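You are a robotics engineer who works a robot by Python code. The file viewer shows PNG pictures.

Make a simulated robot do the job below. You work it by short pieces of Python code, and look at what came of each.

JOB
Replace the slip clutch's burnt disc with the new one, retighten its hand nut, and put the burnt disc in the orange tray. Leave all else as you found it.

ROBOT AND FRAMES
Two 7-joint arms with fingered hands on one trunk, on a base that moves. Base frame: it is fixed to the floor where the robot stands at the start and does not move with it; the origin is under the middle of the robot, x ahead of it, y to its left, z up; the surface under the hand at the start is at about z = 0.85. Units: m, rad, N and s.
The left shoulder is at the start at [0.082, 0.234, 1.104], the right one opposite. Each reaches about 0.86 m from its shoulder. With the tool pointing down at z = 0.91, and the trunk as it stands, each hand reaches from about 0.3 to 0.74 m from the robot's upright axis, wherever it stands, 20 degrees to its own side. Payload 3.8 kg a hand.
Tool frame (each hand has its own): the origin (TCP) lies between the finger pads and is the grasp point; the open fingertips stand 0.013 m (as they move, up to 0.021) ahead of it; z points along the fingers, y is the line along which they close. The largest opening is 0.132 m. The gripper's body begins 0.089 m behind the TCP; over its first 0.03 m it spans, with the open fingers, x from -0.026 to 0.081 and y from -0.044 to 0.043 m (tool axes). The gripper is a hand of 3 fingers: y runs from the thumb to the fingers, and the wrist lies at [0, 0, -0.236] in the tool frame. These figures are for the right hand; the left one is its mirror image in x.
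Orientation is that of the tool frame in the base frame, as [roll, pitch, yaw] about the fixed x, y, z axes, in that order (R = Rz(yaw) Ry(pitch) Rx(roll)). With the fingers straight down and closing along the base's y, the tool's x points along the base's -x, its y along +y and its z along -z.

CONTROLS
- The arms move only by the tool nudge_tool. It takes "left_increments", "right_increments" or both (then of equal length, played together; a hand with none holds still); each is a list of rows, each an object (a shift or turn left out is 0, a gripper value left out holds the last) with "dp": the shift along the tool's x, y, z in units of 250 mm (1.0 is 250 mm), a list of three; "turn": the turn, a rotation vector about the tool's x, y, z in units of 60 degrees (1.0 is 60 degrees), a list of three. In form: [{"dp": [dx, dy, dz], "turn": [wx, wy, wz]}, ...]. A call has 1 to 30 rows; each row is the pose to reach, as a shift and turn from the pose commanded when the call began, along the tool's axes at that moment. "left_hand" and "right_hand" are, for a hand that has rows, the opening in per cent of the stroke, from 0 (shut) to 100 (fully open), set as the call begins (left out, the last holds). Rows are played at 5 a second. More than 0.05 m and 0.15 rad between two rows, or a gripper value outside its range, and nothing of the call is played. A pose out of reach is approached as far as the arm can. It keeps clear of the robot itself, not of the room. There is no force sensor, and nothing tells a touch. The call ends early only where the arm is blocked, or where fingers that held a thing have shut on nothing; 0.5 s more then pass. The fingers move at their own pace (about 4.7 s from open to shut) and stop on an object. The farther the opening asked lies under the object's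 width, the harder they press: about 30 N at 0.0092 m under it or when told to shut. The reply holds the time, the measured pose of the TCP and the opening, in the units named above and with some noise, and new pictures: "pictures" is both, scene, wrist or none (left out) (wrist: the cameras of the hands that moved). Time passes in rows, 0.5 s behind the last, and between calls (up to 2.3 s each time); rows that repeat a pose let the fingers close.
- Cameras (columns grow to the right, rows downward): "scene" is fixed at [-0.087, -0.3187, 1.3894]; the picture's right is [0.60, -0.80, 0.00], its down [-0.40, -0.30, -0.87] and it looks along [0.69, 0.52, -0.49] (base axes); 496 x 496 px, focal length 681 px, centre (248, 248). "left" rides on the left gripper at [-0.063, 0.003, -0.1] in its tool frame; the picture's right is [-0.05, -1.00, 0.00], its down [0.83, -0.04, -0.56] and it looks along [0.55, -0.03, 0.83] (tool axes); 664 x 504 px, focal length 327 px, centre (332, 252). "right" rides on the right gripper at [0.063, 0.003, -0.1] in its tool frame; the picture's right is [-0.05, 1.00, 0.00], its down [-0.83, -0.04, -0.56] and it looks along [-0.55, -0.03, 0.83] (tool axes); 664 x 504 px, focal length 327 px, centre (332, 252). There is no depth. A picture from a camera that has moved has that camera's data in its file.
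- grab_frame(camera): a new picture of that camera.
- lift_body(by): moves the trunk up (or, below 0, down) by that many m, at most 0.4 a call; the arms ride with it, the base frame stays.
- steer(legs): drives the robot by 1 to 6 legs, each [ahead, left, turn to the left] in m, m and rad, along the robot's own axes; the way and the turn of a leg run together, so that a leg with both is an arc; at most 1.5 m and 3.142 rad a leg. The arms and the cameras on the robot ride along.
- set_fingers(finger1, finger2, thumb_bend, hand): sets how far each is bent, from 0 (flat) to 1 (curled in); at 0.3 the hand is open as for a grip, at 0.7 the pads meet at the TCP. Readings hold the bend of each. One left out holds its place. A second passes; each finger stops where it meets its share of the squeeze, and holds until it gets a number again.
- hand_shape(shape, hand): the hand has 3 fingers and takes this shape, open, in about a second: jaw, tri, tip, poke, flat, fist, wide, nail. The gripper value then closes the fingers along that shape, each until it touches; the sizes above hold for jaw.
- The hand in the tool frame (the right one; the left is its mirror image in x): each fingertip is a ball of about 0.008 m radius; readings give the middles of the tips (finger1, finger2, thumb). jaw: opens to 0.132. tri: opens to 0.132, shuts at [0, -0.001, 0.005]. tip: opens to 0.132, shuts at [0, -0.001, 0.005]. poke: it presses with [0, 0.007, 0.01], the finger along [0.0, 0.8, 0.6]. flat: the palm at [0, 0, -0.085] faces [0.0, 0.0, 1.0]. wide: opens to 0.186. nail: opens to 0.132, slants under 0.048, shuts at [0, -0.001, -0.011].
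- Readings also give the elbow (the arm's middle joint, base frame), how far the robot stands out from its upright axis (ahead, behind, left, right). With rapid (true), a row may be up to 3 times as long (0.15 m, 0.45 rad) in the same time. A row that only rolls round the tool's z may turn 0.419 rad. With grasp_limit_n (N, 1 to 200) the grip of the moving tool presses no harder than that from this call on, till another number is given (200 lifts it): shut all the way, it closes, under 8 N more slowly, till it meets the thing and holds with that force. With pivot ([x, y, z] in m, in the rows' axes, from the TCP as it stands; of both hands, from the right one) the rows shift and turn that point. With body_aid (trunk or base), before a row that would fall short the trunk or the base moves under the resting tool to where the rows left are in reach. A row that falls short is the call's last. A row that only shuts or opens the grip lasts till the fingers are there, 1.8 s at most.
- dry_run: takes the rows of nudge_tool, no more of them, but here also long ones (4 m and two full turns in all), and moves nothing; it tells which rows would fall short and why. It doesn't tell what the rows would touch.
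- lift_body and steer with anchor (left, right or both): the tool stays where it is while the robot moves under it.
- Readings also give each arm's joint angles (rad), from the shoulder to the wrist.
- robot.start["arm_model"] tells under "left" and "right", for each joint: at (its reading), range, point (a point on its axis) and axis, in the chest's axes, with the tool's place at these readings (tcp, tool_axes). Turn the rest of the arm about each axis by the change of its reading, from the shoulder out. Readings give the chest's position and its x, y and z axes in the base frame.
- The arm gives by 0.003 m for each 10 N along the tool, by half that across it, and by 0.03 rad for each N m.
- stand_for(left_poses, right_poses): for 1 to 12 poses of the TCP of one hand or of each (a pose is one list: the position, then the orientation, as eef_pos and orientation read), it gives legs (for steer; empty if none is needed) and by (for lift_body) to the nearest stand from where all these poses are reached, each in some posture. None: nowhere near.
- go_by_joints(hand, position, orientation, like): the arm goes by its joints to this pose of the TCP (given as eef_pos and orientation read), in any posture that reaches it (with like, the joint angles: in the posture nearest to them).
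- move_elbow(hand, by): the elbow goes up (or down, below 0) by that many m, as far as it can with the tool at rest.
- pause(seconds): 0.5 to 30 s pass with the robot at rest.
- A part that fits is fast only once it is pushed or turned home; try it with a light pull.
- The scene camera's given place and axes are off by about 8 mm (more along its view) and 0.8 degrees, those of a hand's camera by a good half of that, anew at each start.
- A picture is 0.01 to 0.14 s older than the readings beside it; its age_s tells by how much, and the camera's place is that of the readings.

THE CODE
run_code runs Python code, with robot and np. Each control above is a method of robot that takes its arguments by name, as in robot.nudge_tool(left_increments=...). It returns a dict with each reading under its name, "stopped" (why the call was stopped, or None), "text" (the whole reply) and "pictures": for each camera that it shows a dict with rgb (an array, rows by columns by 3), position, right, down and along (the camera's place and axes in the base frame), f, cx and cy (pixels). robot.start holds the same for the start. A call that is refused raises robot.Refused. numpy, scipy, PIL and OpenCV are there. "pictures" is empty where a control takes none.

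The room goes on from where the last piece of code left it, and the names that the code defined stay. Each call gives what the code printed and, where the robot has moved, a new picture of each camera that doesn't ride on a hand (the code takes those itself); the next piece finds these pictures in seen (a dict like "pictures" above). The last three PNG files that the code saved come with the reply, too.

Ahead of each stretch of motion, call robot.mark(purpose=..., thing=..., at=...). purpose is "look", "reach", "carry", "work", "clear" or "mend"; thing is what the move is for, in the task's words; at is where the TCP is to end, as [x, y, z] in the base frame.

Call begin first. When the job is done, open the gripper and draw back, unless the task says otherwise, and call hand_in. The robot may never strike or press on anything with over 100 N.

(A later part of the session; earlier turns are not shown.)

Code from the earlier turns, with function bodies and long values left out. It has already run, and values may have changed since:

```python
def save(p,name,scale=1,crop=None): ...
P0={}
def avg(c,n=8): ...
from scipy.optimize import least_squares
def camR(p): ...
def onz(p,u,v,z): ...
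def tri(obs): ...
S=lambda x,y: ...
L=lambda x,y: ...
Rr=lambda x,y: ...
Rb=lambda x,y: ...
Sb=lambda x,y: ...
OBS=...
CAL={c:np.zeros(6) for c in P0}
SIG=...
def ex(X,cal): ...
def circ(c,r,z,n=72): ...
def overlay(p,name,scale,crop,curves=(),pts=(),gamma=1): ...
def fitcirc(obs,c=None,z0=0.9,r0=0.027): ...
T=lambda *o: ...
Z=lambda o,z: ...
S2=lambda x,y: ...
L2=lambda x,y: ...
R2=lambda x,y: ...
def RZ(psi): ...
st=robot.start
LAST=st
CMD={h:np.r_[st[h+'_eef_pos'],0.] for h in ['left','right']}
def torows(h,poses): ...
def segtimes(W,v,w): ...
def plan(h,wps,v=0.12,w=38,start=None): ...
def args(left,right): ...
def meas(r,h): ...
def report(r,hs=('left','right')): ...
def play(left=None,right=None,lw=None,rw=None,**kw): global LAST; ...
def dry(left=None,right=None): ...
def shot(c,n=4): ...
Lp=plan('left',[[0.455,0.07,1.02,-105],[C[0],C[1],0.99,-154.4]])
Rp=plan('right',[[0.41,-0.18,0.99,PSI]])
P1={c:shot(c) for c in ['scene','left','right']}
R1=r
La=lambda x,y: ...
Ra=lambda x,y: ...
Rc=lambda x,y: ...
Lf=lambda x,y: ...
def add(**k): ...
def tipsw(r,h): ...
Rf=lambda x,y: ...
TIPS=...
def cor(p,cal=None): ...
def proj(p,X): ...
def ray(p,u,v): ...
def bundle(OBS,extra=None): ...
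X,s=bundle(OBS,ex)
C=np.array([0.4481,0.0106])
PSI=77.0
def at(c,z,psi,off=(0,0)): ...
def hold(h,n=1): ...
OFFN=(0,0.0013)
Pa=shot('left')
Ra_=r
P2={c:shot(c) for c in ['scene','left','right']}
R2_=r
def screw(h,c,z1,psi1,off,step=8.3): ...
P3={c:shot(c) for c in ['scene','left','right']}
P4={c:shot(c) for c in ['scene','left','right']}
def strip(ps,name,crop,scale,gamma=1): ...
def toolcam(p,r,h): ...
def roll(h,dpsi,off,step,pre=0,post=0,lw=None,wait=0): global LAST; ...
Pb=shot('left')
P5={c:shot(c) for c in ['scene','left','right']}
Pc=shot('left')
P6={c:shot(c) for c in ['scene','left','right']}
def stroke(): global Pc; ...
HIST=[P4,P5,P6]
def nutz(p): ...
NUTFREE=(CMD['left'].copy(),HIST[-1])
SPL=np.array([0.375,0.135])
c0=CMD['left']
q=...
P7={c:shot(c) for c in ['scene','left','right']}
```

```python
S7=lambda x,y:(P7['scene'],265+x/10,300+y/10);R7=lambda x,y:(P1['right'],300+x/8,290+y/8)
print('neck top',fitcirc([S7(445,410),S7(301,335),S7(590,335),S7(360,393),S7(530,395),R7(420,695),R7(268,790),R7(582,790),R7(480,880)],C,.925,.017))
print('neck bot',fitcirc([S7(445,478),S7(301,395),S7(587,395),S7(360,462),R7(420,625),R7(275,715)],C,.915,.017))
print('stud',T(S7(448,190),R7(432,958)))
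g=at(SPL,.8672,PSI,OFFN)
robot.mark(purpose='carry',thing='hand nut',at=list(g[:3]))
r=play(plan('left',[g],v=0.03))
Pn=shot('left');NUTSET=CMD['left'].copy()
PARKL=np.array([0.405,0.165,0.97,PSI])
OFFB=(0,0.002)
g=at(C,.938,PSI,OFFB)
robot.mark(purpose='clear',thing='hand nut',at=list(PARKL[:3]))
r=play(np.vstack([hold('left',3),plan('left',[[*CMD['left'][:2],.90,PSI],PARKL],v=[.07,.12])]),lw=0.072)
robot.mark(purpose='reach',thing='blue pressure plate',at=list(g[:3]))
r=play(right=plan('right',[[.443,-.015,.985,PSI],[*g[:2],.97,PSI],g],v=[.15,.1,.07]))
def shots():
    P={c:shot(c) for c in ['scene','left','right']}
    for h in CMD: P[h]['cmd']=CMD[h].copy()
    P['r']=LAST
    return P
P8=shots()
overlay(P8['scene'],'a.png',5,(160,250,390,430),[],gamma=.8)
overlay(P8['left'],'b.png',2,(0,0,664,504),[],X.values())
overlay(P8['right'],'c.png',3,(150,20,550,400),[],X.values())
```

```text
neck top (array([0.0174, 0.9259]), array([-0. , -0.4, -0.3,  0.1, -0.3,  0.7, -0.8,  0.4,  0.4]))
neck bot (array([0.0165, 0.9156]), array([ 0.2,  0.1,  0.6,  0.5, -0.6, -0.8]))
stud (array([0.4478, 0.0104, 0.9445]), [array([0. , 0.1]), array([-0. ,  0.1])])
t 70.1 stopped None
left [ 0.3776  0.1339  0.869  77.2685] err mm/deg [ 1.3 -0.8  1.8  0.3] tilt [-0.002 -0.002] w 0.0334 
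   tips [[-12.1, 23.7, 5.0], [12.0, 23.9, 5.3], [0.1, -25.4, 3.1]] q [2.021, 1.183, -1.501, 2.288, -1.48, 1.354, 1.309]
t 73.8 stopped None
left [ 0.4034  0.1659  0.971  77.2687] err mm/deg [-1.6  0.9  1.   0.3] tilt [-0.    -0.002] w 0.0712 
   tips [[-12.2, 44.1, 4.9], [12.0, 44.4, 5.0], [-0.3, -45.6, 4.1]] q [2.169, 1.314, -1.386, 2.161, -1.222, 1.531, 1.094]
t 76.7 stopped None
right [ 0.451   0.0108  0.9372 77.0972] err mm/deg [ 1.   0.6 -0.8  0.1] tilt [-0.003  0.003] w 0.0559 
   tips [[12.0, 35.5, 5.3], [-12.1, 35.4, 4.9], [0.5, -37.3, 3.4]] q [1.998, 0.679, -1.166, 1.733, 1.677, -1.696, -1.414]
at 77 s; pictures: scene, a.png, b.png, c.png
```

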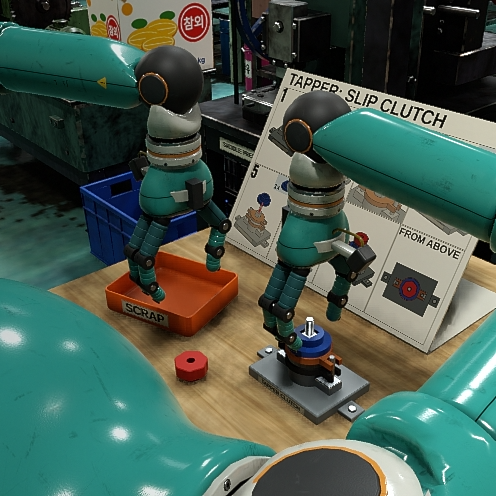

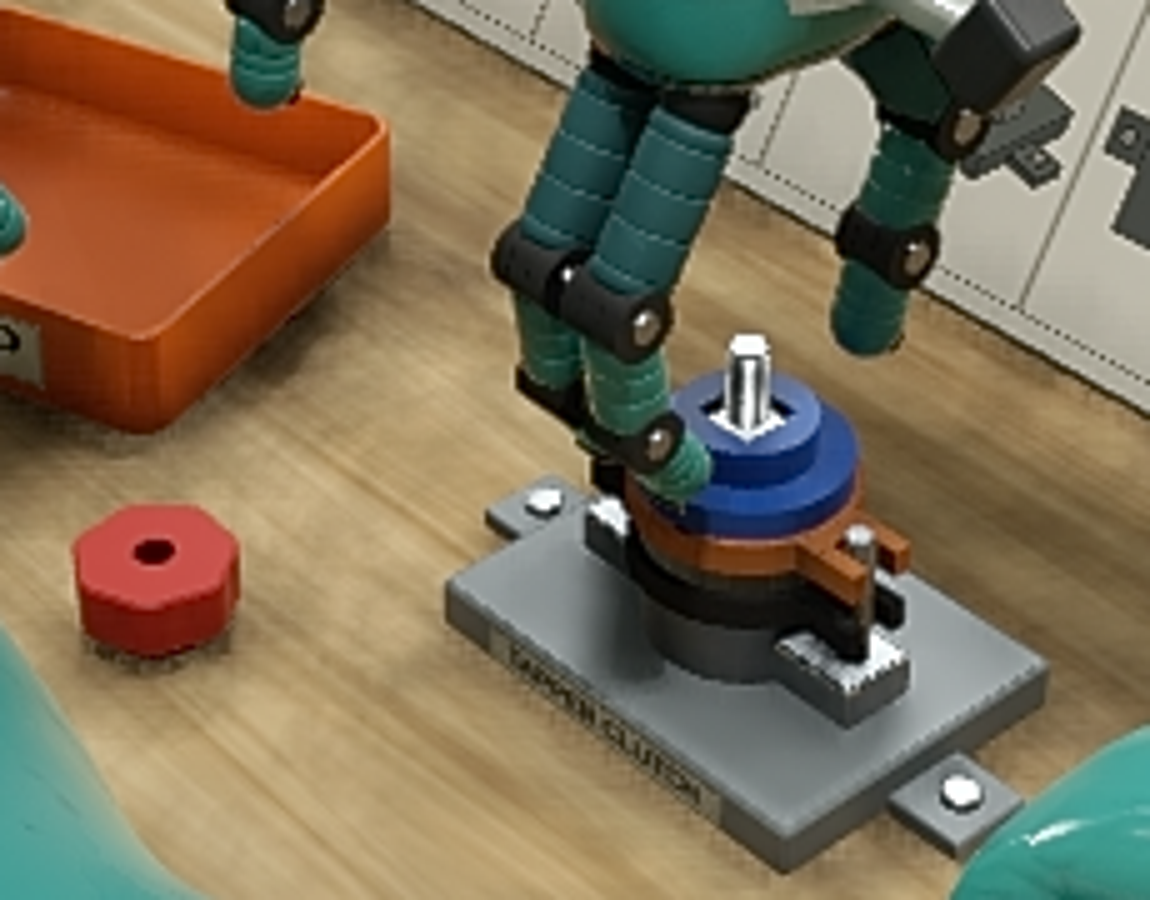

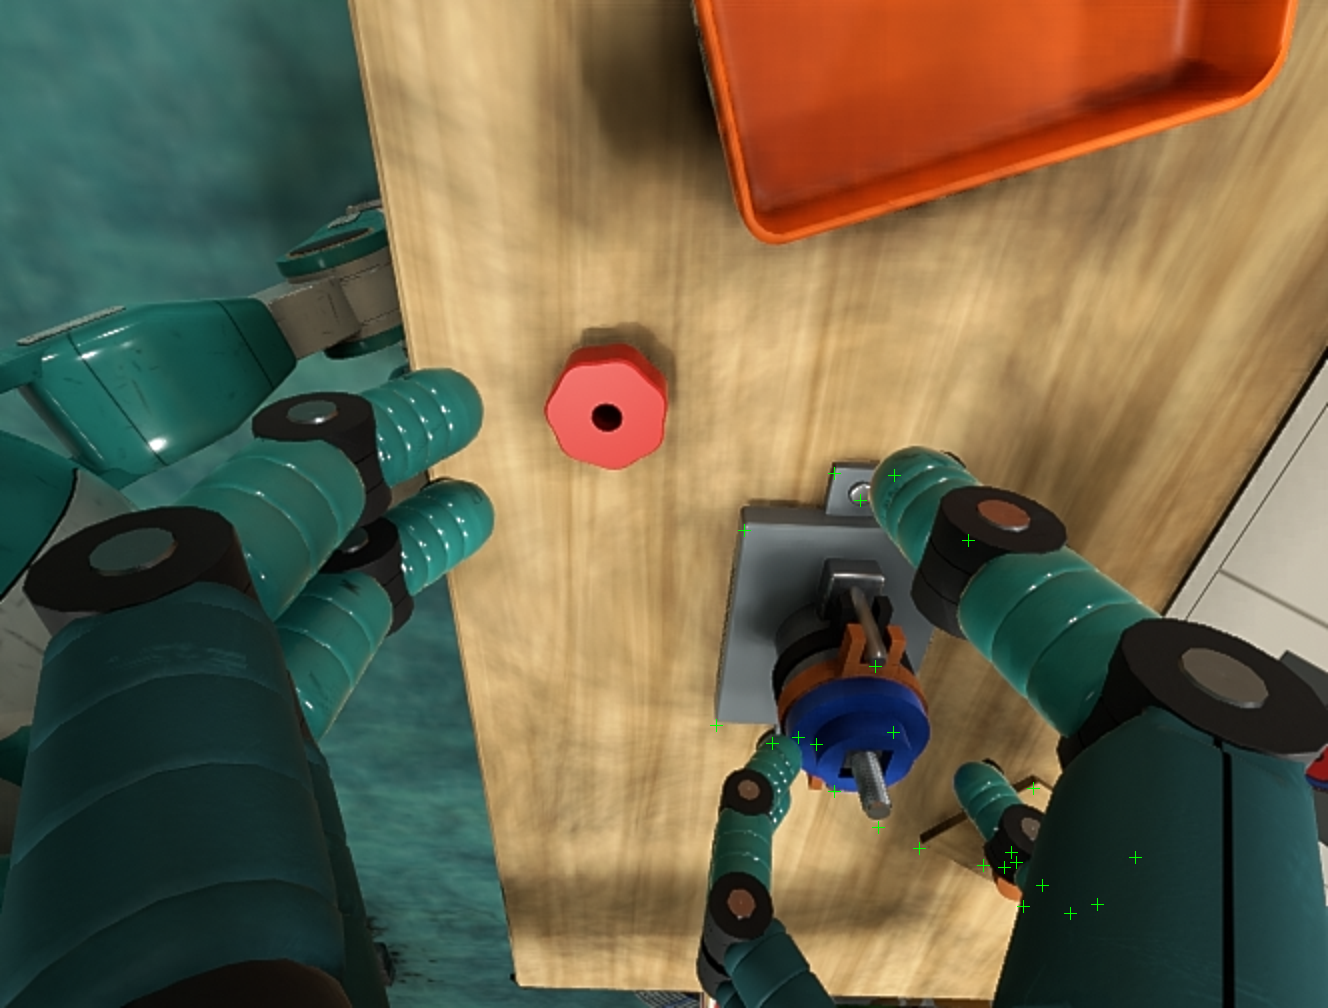

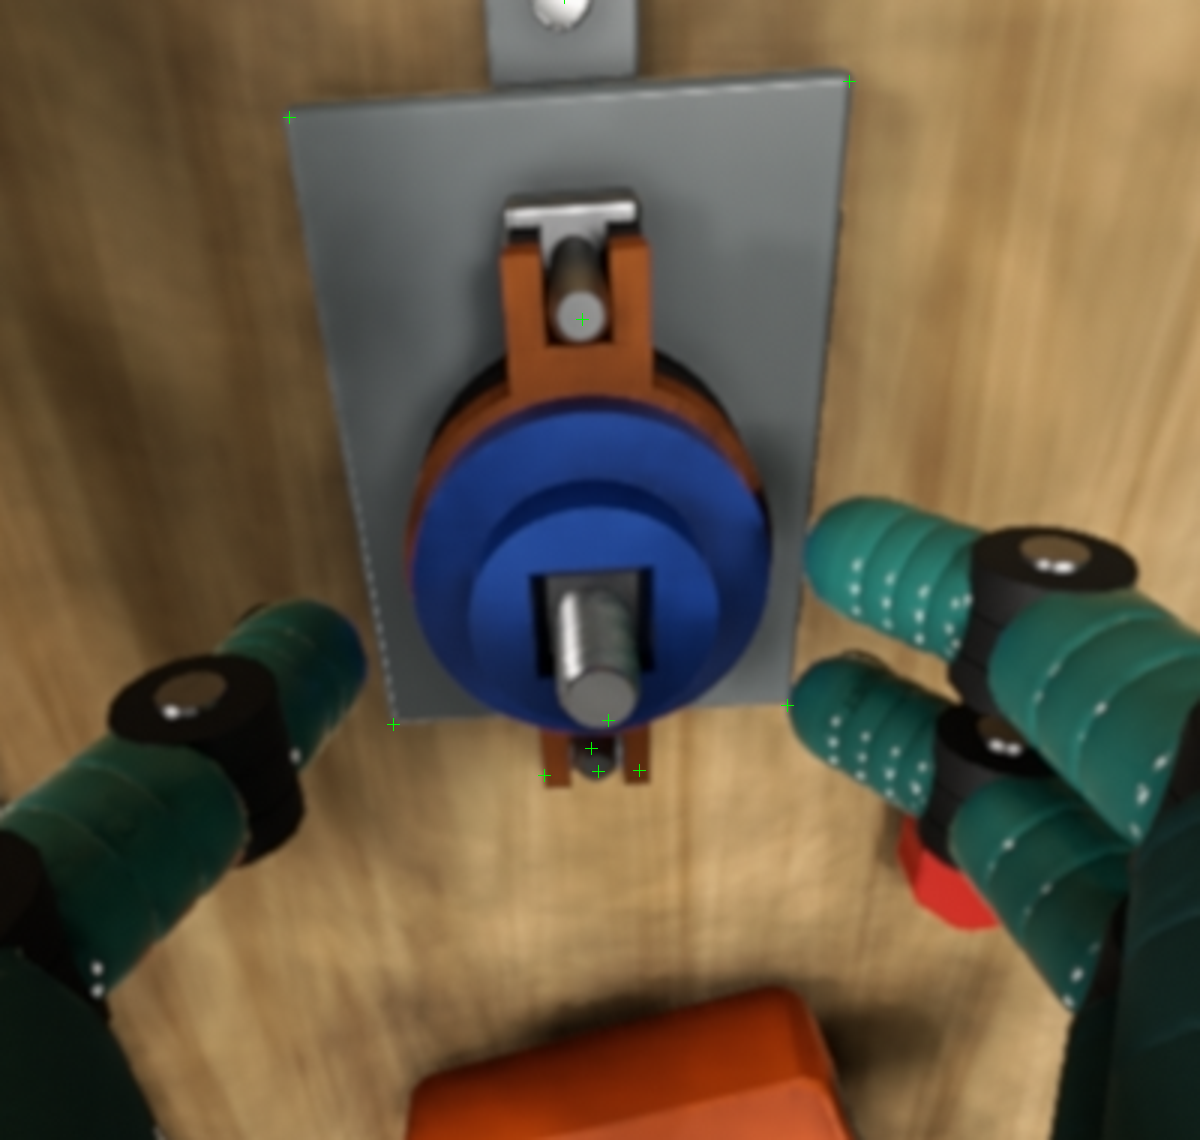

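```python
save(P8['left'],'a.png',6,(340,215,540,440))
save(P8['scene'],'b.png',12,(260,290,350,370))
save(P8['right'],'c.png',4,(210,0,490,300))
print([np.array(x['right_eef_pos'])-[.41,-.18,.99] for x in (R1,Ra_,R2_)])
print(np.mean([p['right']['position'] for p in [P1,P2,P3,P7]+HIST],0),np.std([p['right']['position'] for p in [P1,P2,P3,P7]+HIST],0),np.std([p['right']['along'] for p in [P1,P2,P3,P7]+HIST],0))
```

```text
[array([-0.0002,  0.0008,  0.0007]), array([-0.0002,  0.0007,  0.0008]), array([-0.0001,  0.0008,  0.0008])]
[ 0.391  -0.2399  1.0898] [0.0002 0.0002 0.0002] [0.0002 0.0001 0.    ]
at 77 s; pictures: a.png, b.png, c.png
```

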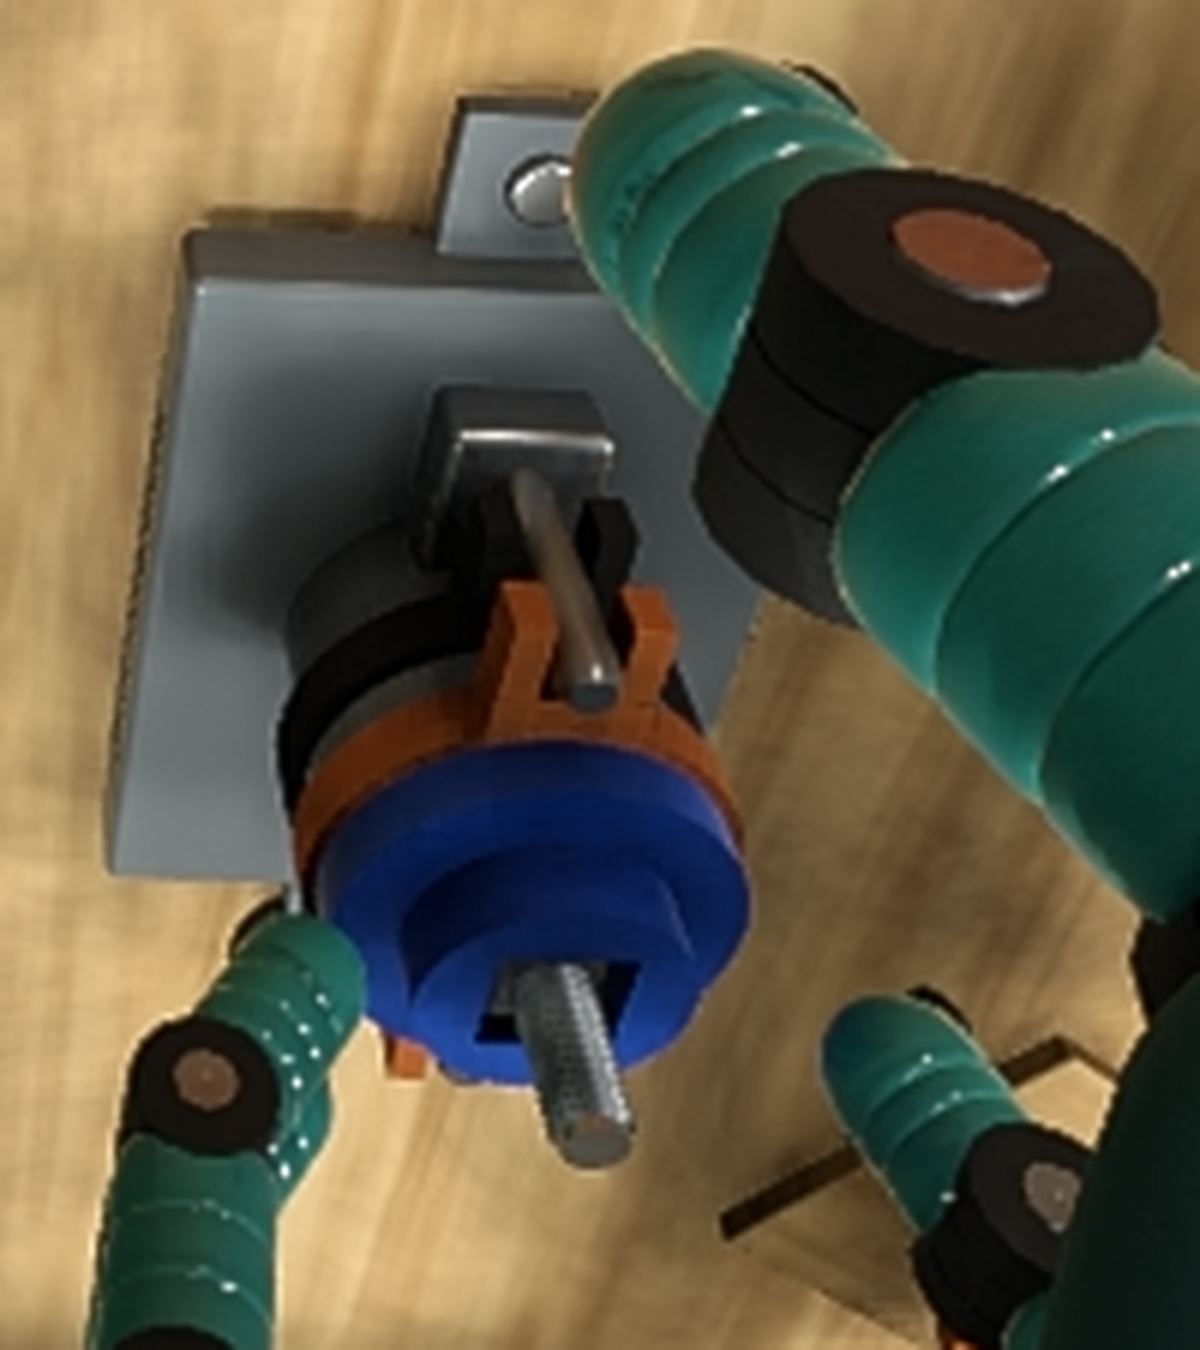

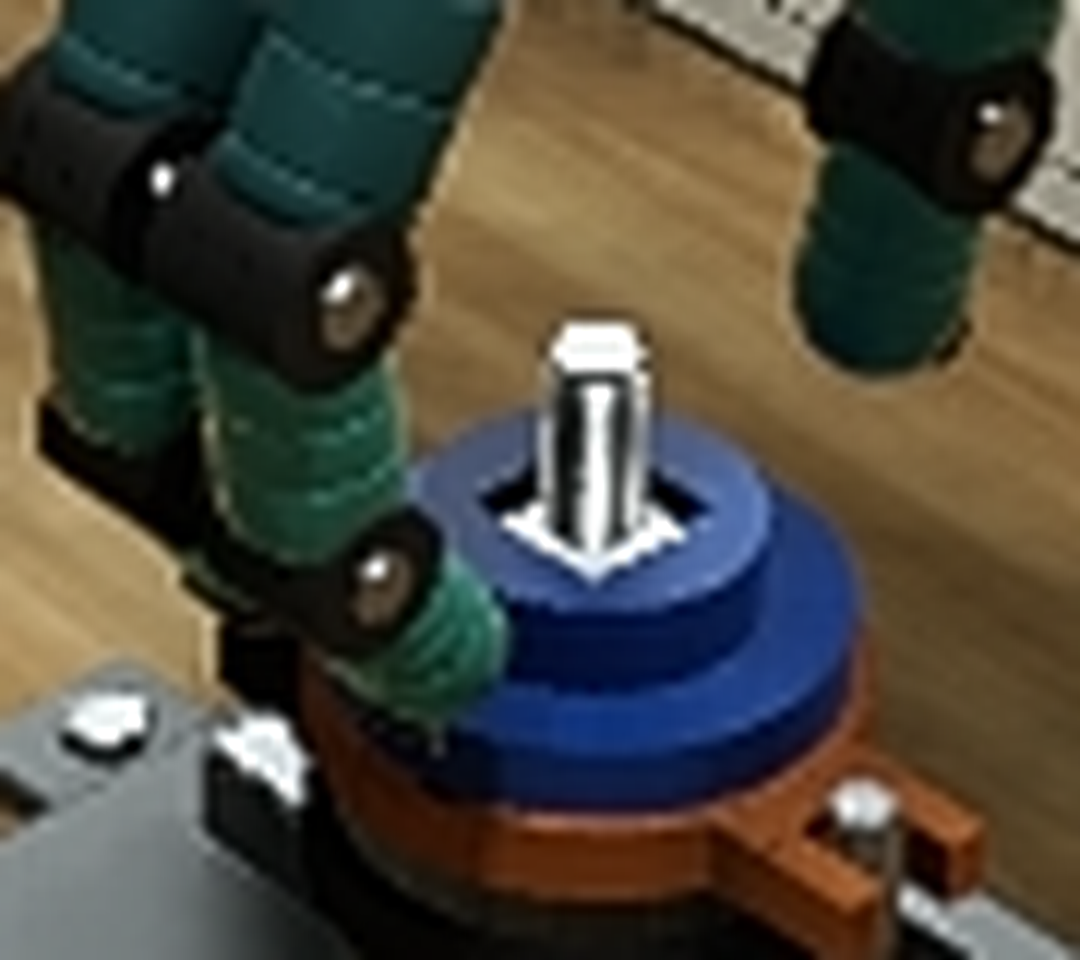

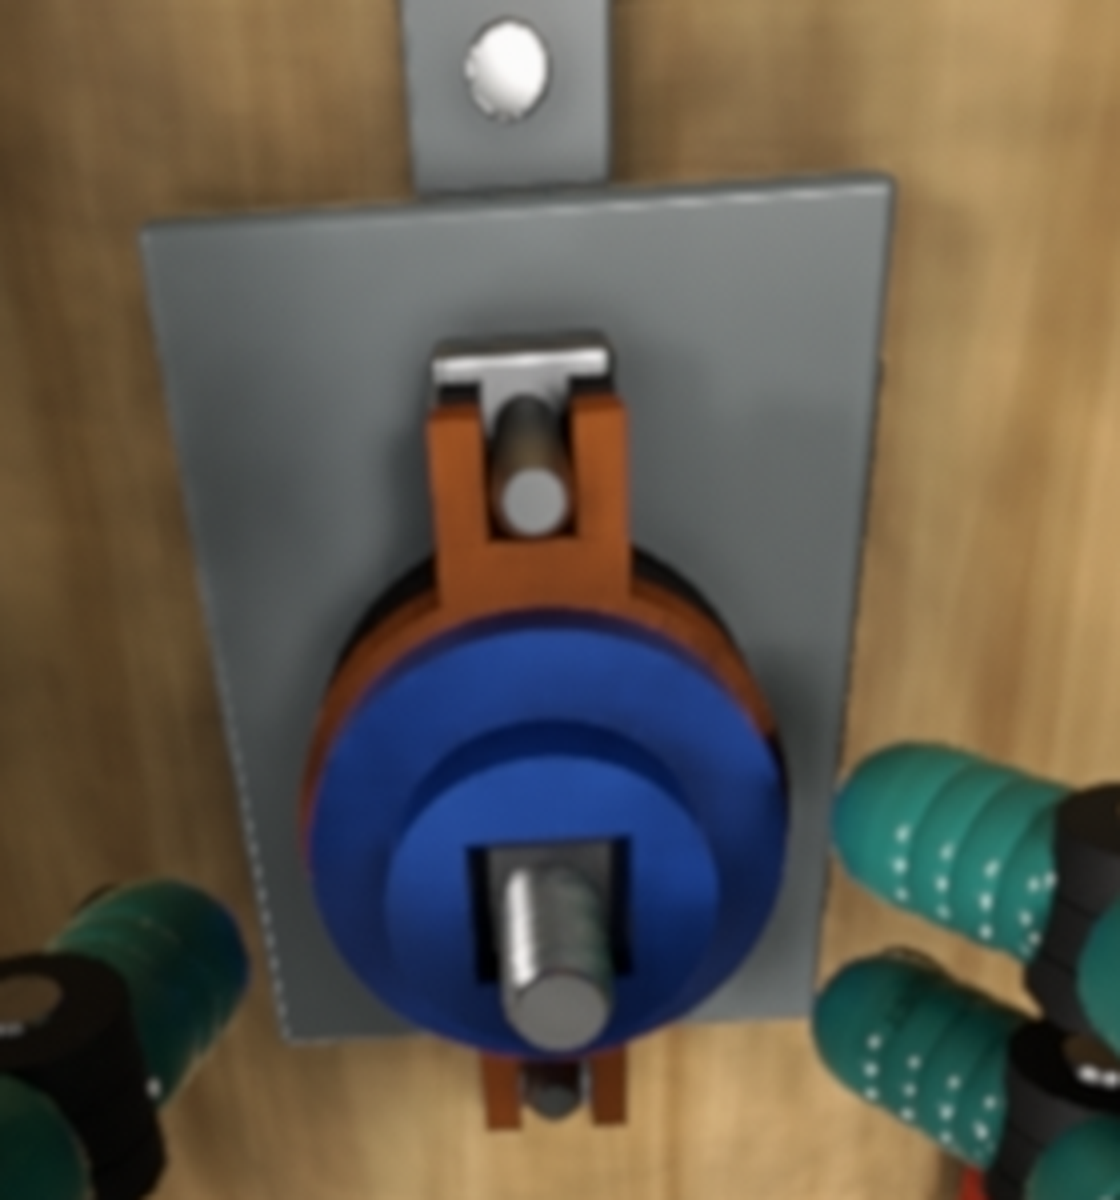

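```python
def nomcam(h):
    s=1 if h=='left' else -1
    return dict(position=np.array([-0.063*s,.003,-.1005]),right=np.array([-0.052,-.9986*s,0.]),down=np.array([.8305*s,-.0432,-.5555]),along=np.array([.5547*s,-.0289,.8315]),f=327.2,cx=332.,cy=252.,cam=h)
TC={h:nomcam(h) for h in CMD}
BIAS=dict(left=np.array([.0004,0,.0007,0]),right=np.array([.0003,.0004,0,0]))
def setpose(p,c):
    h=p['cam'];c=np.array(c)+BIAS[h];R=RZ(c[3]);p.setdefault('read',{k:p[k] for k in ['position','right','down','along']})
    p['position']=c[:3]+R@TC[h]['position']
    for k in ['right','down','along']:p[k]=R@TC[h][k]
    return p
setpose(P0['left'],np.r_[st['left_eef_pos'],0]);setpose(P0['right'],np.r_[st['right_eef_pos'],0])
setpose(P1['left'],Lp[-1]);setpose(P1['right'],Rp[-1]);setpose(Pa,at(C,.9435,-156,OFFN));setpose(Pb,at(C,.9455,-156,OFFN))
Pf=setpose(NUTFREE[1]['left'],NUTFREE[0])
for h in CMD:setpose(P8[h],P8[h]['cmd'])
mk=lambda p,x0,y0,s:(lambda x,y:(p,x0+x/s,y0+y/s))
a8=mk(P8['left'],340,215,6);s8=mk(P0['scene'],260,290,12);r8=mk(P8['right'],210,0,4);pa=mk(Pa,150,100,3);pb=mk(Pb,150,50,3);pf=mk(Pf,150,50,3)
add(nl=[a8(193,283),r8(813,1018),pa(945,229),pb(942,372),pf(857,8)],nr=[a8(109,873),r8(895,185),pf(182,164)],ltn=[a8(457,113),pf(972,177)],ltf=[pf(969,298)],lbolt=[a8(548,193),pf(922,251)],lpin=[a8(592,692),r8(553,1100),pa(739,454),pb(739,593),pf(796,389)],
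 rpin=[r8(533,501),pa(349,158),pb(354,302)],rbolt=[r8(508,70),pb(236,78),pf(215,395)],fr=[r8(139,231),pa(162,186),pb(170,333)],fl=[r8(284,1044),pf(865,481)],rtn=[pf(154,345)],rtf=[pb(158,94)],
 nut=[pa(561,455)],stud=[a8(597,1140),s8(597,348),r8(559,1010),R7(432,958)],bn=[a8(727,1240)],bl=[a8(1066,1058),pf(278,857)],
 th=[a8(880,1054),s8(878,295),r8(166,962)],f2=[a8(312,967),r8(880,1021)],f1=[s8(428,640),r8(910,819)])
import inspect
def bundle(OBS,extra=None,sp=.0005,sr=.003):
    names=list(OBS);X0=np.array([T(*OBS[n])[0] for n in names]);cams=['scene','left','right']
    pics={id(o[0]):o[0] for n in names for o in OBS[n]};ids=list(pics)
    idx={i:np.array([(j,u,v) for j,n in enumerate(names) for p,u,v in OBS[n] if id(p)==i]) for i in ids};m=len(ids)
    def f(x,show=False):
        cal={c:x[8*i:8*i+8] for i,c in enumerate(cams)};e=x[24:24+6*m].reshape(-1,6);XX=x[24+6*m:].reshape(-1,3)
        r=[cal[c]/SIG[c]/1.5 for c in cams]
        for k,i in enumerate(ids):
            p=pics[i];q=cor(p,{p['cam']:cal[p['cam']]+np.r_[e[k],0,0]})
            r.append(e[k]/np.r_[[sp]*3,[sr]*3]*(20 if p['cam']=='scene' else 1))
            r.append((proj(q,XX[idx[i][:,0].astype(int)])-idx[i][:,1:]).ravel()/0.4)
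            if show: print(p['cam'],np.round(e[k]*1000,1),'rms',np.sqrt(np.mean(r[-1]**2)).round(2)*.4)
        for (p,u,v),W in TIPS: r.append((proj(cor(TC[p['cam']],cal),W)[0]-[u,v])/1.5)
        if extra: r.append(extra(dict(zip(names,XX)),cal))
        return np.concatenate(r)
    s=least_squares(f,np.r_[CAL['scene'],CAL['left'],CAL['right'],np.zeros(6*m),X0.ravel()],x_scale=0.003,loss='soft_l1',f_scale=2)
    for i,c in enumerate(cams): CAL[c]=s.x[8*i:8*i+8]
    print(CAL,s.cost);f(s.x,True)
    return dict(zip(names,s.x[24+6*m:].reshape(-1,3))),s
TIPS=[(La(120,1028),[-.012,.039,.0051]),(La(154,1292),[.012,.039,.0051]),(La(1172,1225),[0,-.0399,.0037]),(r8(910,819),[.012,.0358,.0051]),(r8(880,1021),[-.012,.0358,.0051]),(r8(166,962),[0,-.037,.0037])]
TIPS=[(o,np.array(w)) for o,w in TIPS]
X,s=bundle(OBS,ex)
for n in X: print(n,X[n])
c=CMD['right']
for n,w in [('f1',TIPS[3][1]),('f2',TIPS[4][1]),('th',TIPS[5][1])]: print(n,(X[n]-c[:3]-RZ(c[3])@w)*1000)
for (p,u,v),W in TIPS: print(proj(cor(TC[p['cam']]),W)[0]-[u,v])
```

```text
{'scene': array([-0.0014,  0.0017, -0.0237,  0.0104, -0.0134,  0.0127, -0.0002, -0.0001]), 'left': array([-0.0031, -0.0003, -0.0006,  0.0033, -0.0038, -0.0019,  0.0004, -0.0011]), 'right': array([-0.0045,  0.0001, -0.0068, -0.0039,  0.0019,  0.0006, -0.0025, -0.    ])} 111.5984278244214
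scene [-0.  0. -0.  0. -0.  0.] rms 0.268
left [ 0.  -0.1 -0.1  1.3  0.1  2. ] rms 0.2
right [-0.8  0.3 -0.3  0.4 -1.4 -0.8] rms 0.45599999999999996
left [-0.1  0.6  0.2 -1.4 -0.2  2. ] rms 0.18400000000000002
right [ 0.4  0.3  0.4 -3.7  2.2  0.7] rms 0.26
left [ 0.3 -0.6  0.7  0.3 -0.6 -2.7] rms 0.35200000000000004
left [-0.4  0.4 -0.5 -1.   1.6 -0.6] rms 0.7000000000000001
right [ 0.2 -0.4  0.1  1.2 -0.5  0.8] rms 0.484
left [-0.   0.2 -0.1  1.5 -2.3  0.7] rms 0.296
left [ 0.1  0.2  0.4 -3.9  1.  -1.9] rms 0.48
nut [0.4476 0.0104 0.9491]
lpin [0.456  0.0466 0.9124]
rpin [ 0.4399 -0.0257  0.9124]
lbolt [0.4638 0.0806 0.8597]
rbolt [ 0.432  -0.0598  0.8599]
nl [0.4181 0.0775 0.8648]
nr [ 0.3923 -0.0373  0.8648]
fr [ 0.478  -0.057   0.8646]
rtn [ 0.4187 -0.0667  0.8566]
rtf [ 0.4411 -0.0718  0.8564]
ltn [0.4546 0.0925 0.8566]
ltf [0.4774 0.0879 0.8564]
bn [ 0.4978 -0.179   0.8574]
bl [ 0.5573 -0.1278  0.8573]
fl [0.504  0.058  0.8649]
br [ 0.5698 -0.2611  0.8563]
bf [ 0.6299 -0.21    0.8559]
nc [ 0.564  -0.1948  0.8748]
p1o [ 0.5416 -0.1555  0.8752]
p2o [ 0.5277 -0.1674  0.8753]
q1o [ 0.5865 -0.2335  0.8741]
q2o [ 0.5994 -0.2214  0.8752]
s1 [ 0.5396 -0.1724  0.8746]
s2 [ 0.5455 -0.1671  0.8751]
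stud [0.4482 0.0107 0.9454]
th [0.4856 0.0021 0.9334]
f2 [0.4183 0.0295 0.9328]
f1 [0.413  0.0065 0.9339]
f1 [0.575  0.0349 0.987 ]
f2 [ 0.4731 -0.4107 -0.1491]
th [-0.4532  0.2581 -0.9211]
[-1.0323 -2.4011]
[-0.8011  0.4183]
[ 1.9958 -0.8485]
[ 0.5835 -1.7766]
[0.5598 0.5146]
[-1.3197  0.3671]
at 77 s; pictures: none, as the robot has not moved
```

```python
C=np.array([0.4480,0.0104])
print('neck top',fitcirc([S7(445,410),S7(301,335),S7(590,335),S7(360,393),S7(530,395),R7(420,695),R7(268,790),R7(582,790),r8(550,757),r8(386,905),r8(720,890),a8(550,915),a8(410,1010)],C,.925,.017))
print('neck bot',fitcirc([S7(445,478),S7(301,395),S7(587,395),S7(360,462),R7(420,625),r8(550,720),a8(540,845)],C,.915,.017))
print('blue top',fitcirc([S(378,355),S(733,355),S(560,465),S(440,437),S(680,435),L(575,660),L(880,420),L(670,780),La(398,830),La(872,830),Ra(430,658),r8(545,628),r8(310,865),r8(785,840),r8(480,1045)],C))
print('orange top',fitcirc([S(362,390),S(745,395),S(540,515),S(440,487),S(600,513),L(535,640),L(820,390),Rr(880,398)],C))
print('orange bot',fitcirc([S(540,563),S(440,538),S(600,561),L(508,620),L(790,368),Rr(860,365),Rr(700,420),La(650,545),a8(420,700),a8(340,745)],C))
print('black bot',fitcirc([S(540,648),S(440,620),L(720,343),L(600,378),Rr(800,335),Rr(640,390),La(650,520),a8(400,608),a8(320,655)],C))
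print(T(a8(520,625),r8(627,1122)),T(r8(627,405),S(728,568)),T(r8(428,420),S(815,512)))
print('nut on table',T((P0['scene'],160+153/5,250+550/5),(P8['left'],607/2,418/2)))
```

```text
neck top (array([0.0169, 0.9266]), array([-0.6,  0.1, -0.2, -0.1, -0.8,  1.6,  0.8, -0.3, -1.1,  0.3,  0.2, -0.2,  0.3]))
neck bot (array([0.0165, 0.9167]), array([-0.4,  0.2,  0.3,  0.2,  0.4, -0.8,  0.1]))
blue top (array([0.026 , 0.9163]), array([-0.1,  0.1, -0.5, -0.1, -0.9,  0.1, -0.9,  0.6, -0.1,  0.2,  1.9, -0.9,  0.3, -0.3,  0.6]))
orange top (array([0.0278, 0.9092]), array([ 0.4,  0.4,  0.3, -0.1,  0.1,  0.4, -1. , -0.5]))
orange bot (array([0.0282, 0.9008]), array([ 0.2,  0.3,  0.1, -0. , -0.6,  0. , -0.7,  0.9, -0.2,  0. ]))
black bot (array([0.0276, 0.885 ]), array([ 0.5,  0. , -0.3, -0.1, -0.3, -2.1,  1.5,  0.3,  0.5]))
(array([0.4488, 0.0557, 0.9085]), [array([-0.2,  0. ]), array([-0.2,  0.1])]) (array([ 0.4296, -0.0304,  0.9085]), [array([-0.3, -0.5]), array([-0.2, -0.1])]) (array([ 0.4482, -0.0339,  0.9081]), [array([0.2, 0.3]), array([0.1, 0. ])])
nut on table (array([0.377 , 0.1363, 0.8733]), [array([ 0.2, -0.1]), array([-0.4, -0.2])])
at 77 s; pictures: none, as the robot has not moved
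```

```python
ZT=0.8515
g=at(C,.929,PSI,OFFB)-BIAS['right']
robot.mark(purpose='reach',thing='blue pressure plate',at=list(g[:3]))
r=play(right=np.array([g]*6),rw=0,grasp_limit_n=15)
P9=shots();BLUEG=CMD['right'].copy()
def full(P,h):
    setpose(P[h],P[h]['cmd'])
def show3(P,h):
    o='left' if h=='right' else 'right'
    full(P,h);full(P,o)
    overlay(P['scene'],'a.png',9,(250,280,370,400),[],gamma=.7)
    u,v=proj(cor(P[o]),[*C,.915])[0].astype(int)
    overlay(P[o],'b.png',7,(u-75,v-70,u+75,min(504,v+90)),[],gamma=.7)
    overlay(P[h],'c.png',4,(200,20,500,330),[],[X[n] for n in ['lpin','rpin','nl','nr','fl','fr','stud']],gamma=.8)
show3(P9,'right')
```

```text
t 78.2 stopped None
right [ 0.4488  0.0094  0.9295 77.0976] err mm/deg [-0.8 -0.2  0.5  0.1] tilt [-0.003  0.005] w 0.0333 
   tips [[12.3, 26.9, 4.6], [-11.8, 27.3, 5.3], [-0.1, -23.0, 2.8]] q [1.983, 0.675, -1.175, 1.738, 1.663, -1.684, -1.412]
at 78 s; pictures: scene, a.png, b.png, c.png
```

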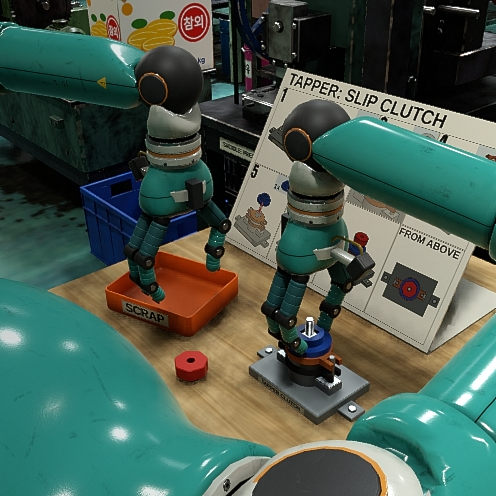

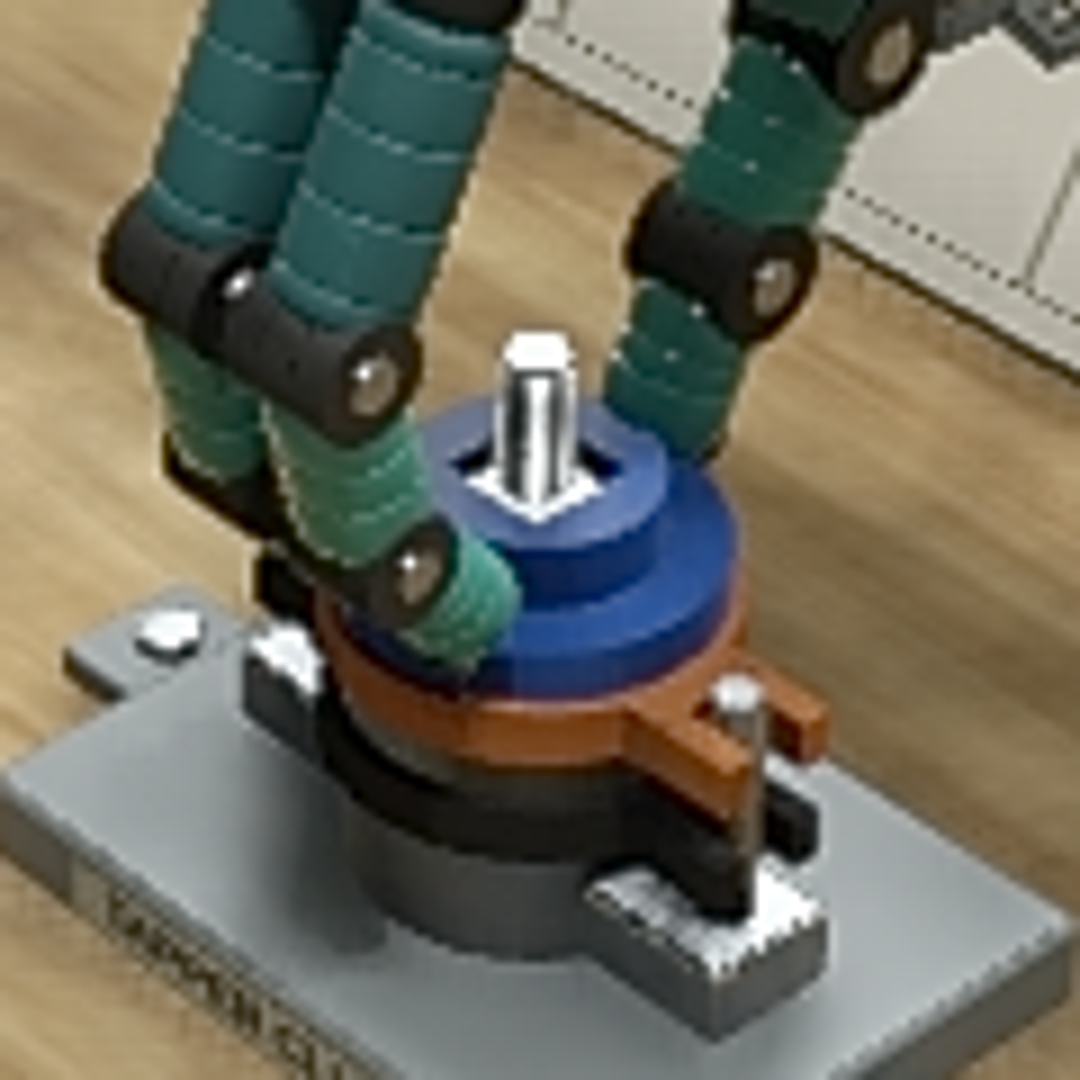

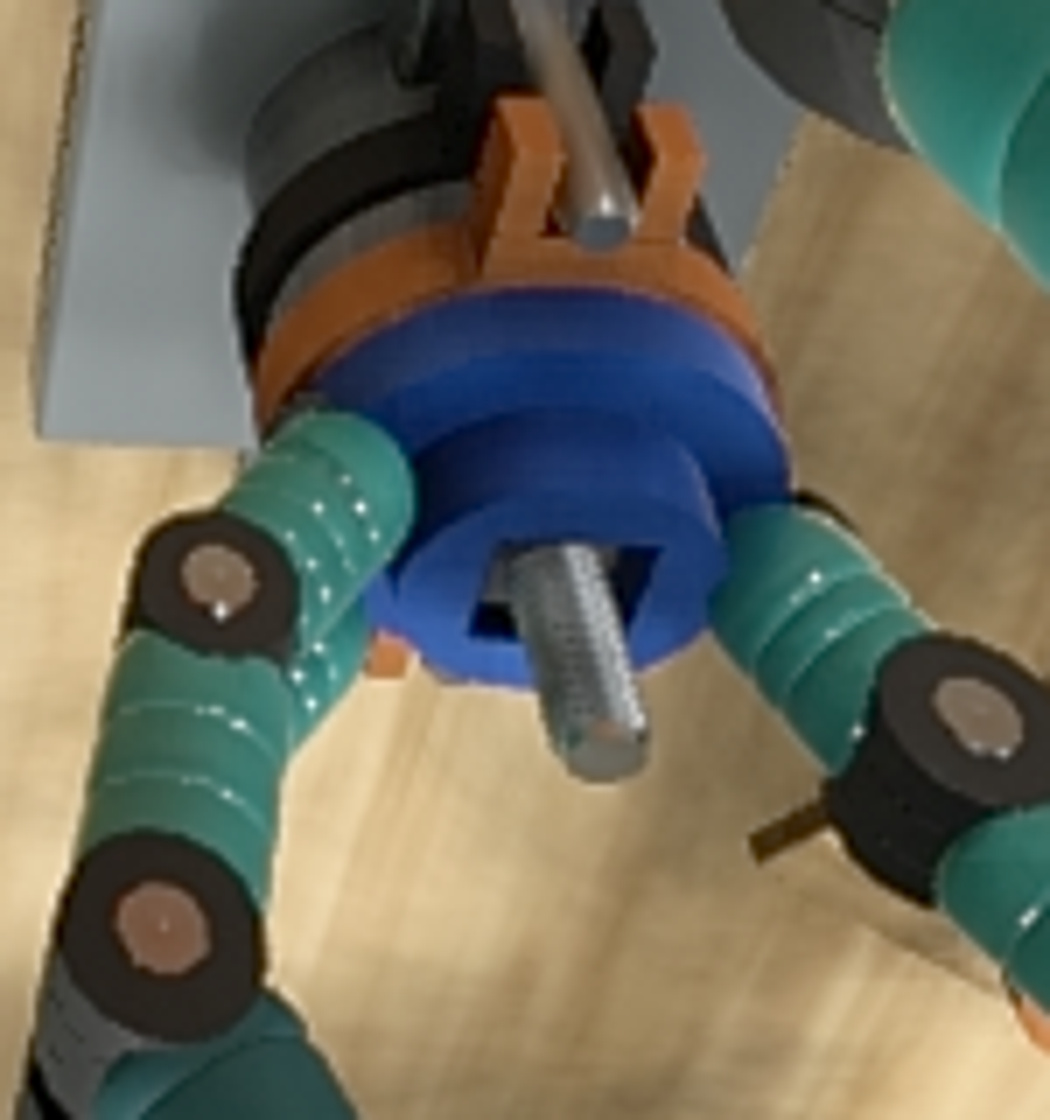

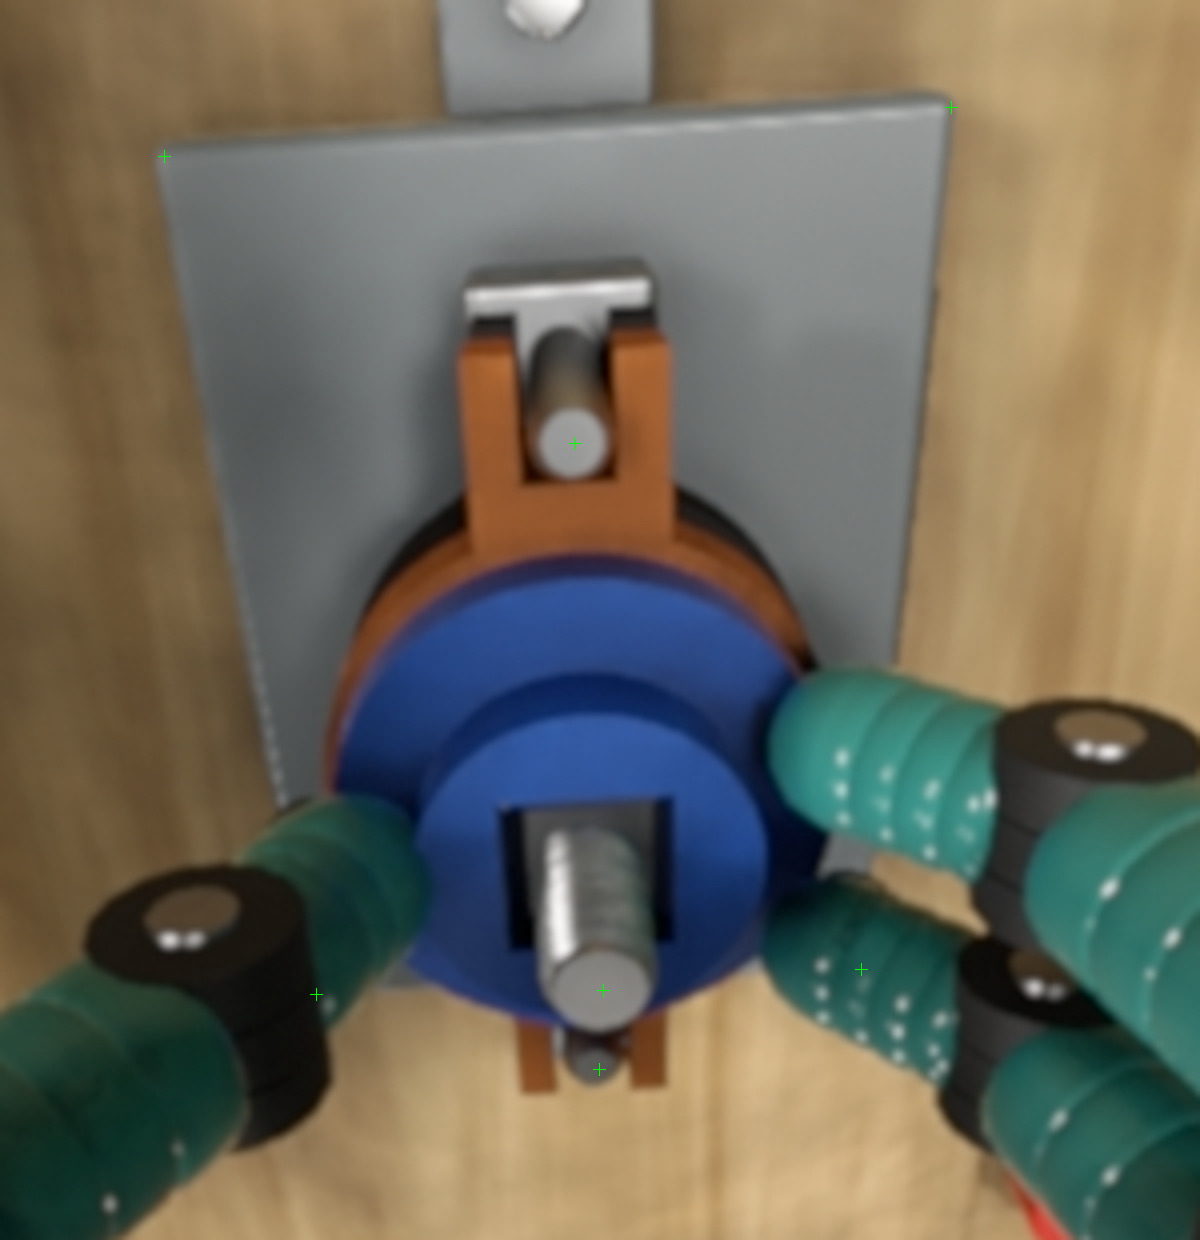

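```python
P9=shots();show3(P9,'right')
```

```text
at 78 s; pictures: a.png, b.png, c.png
```

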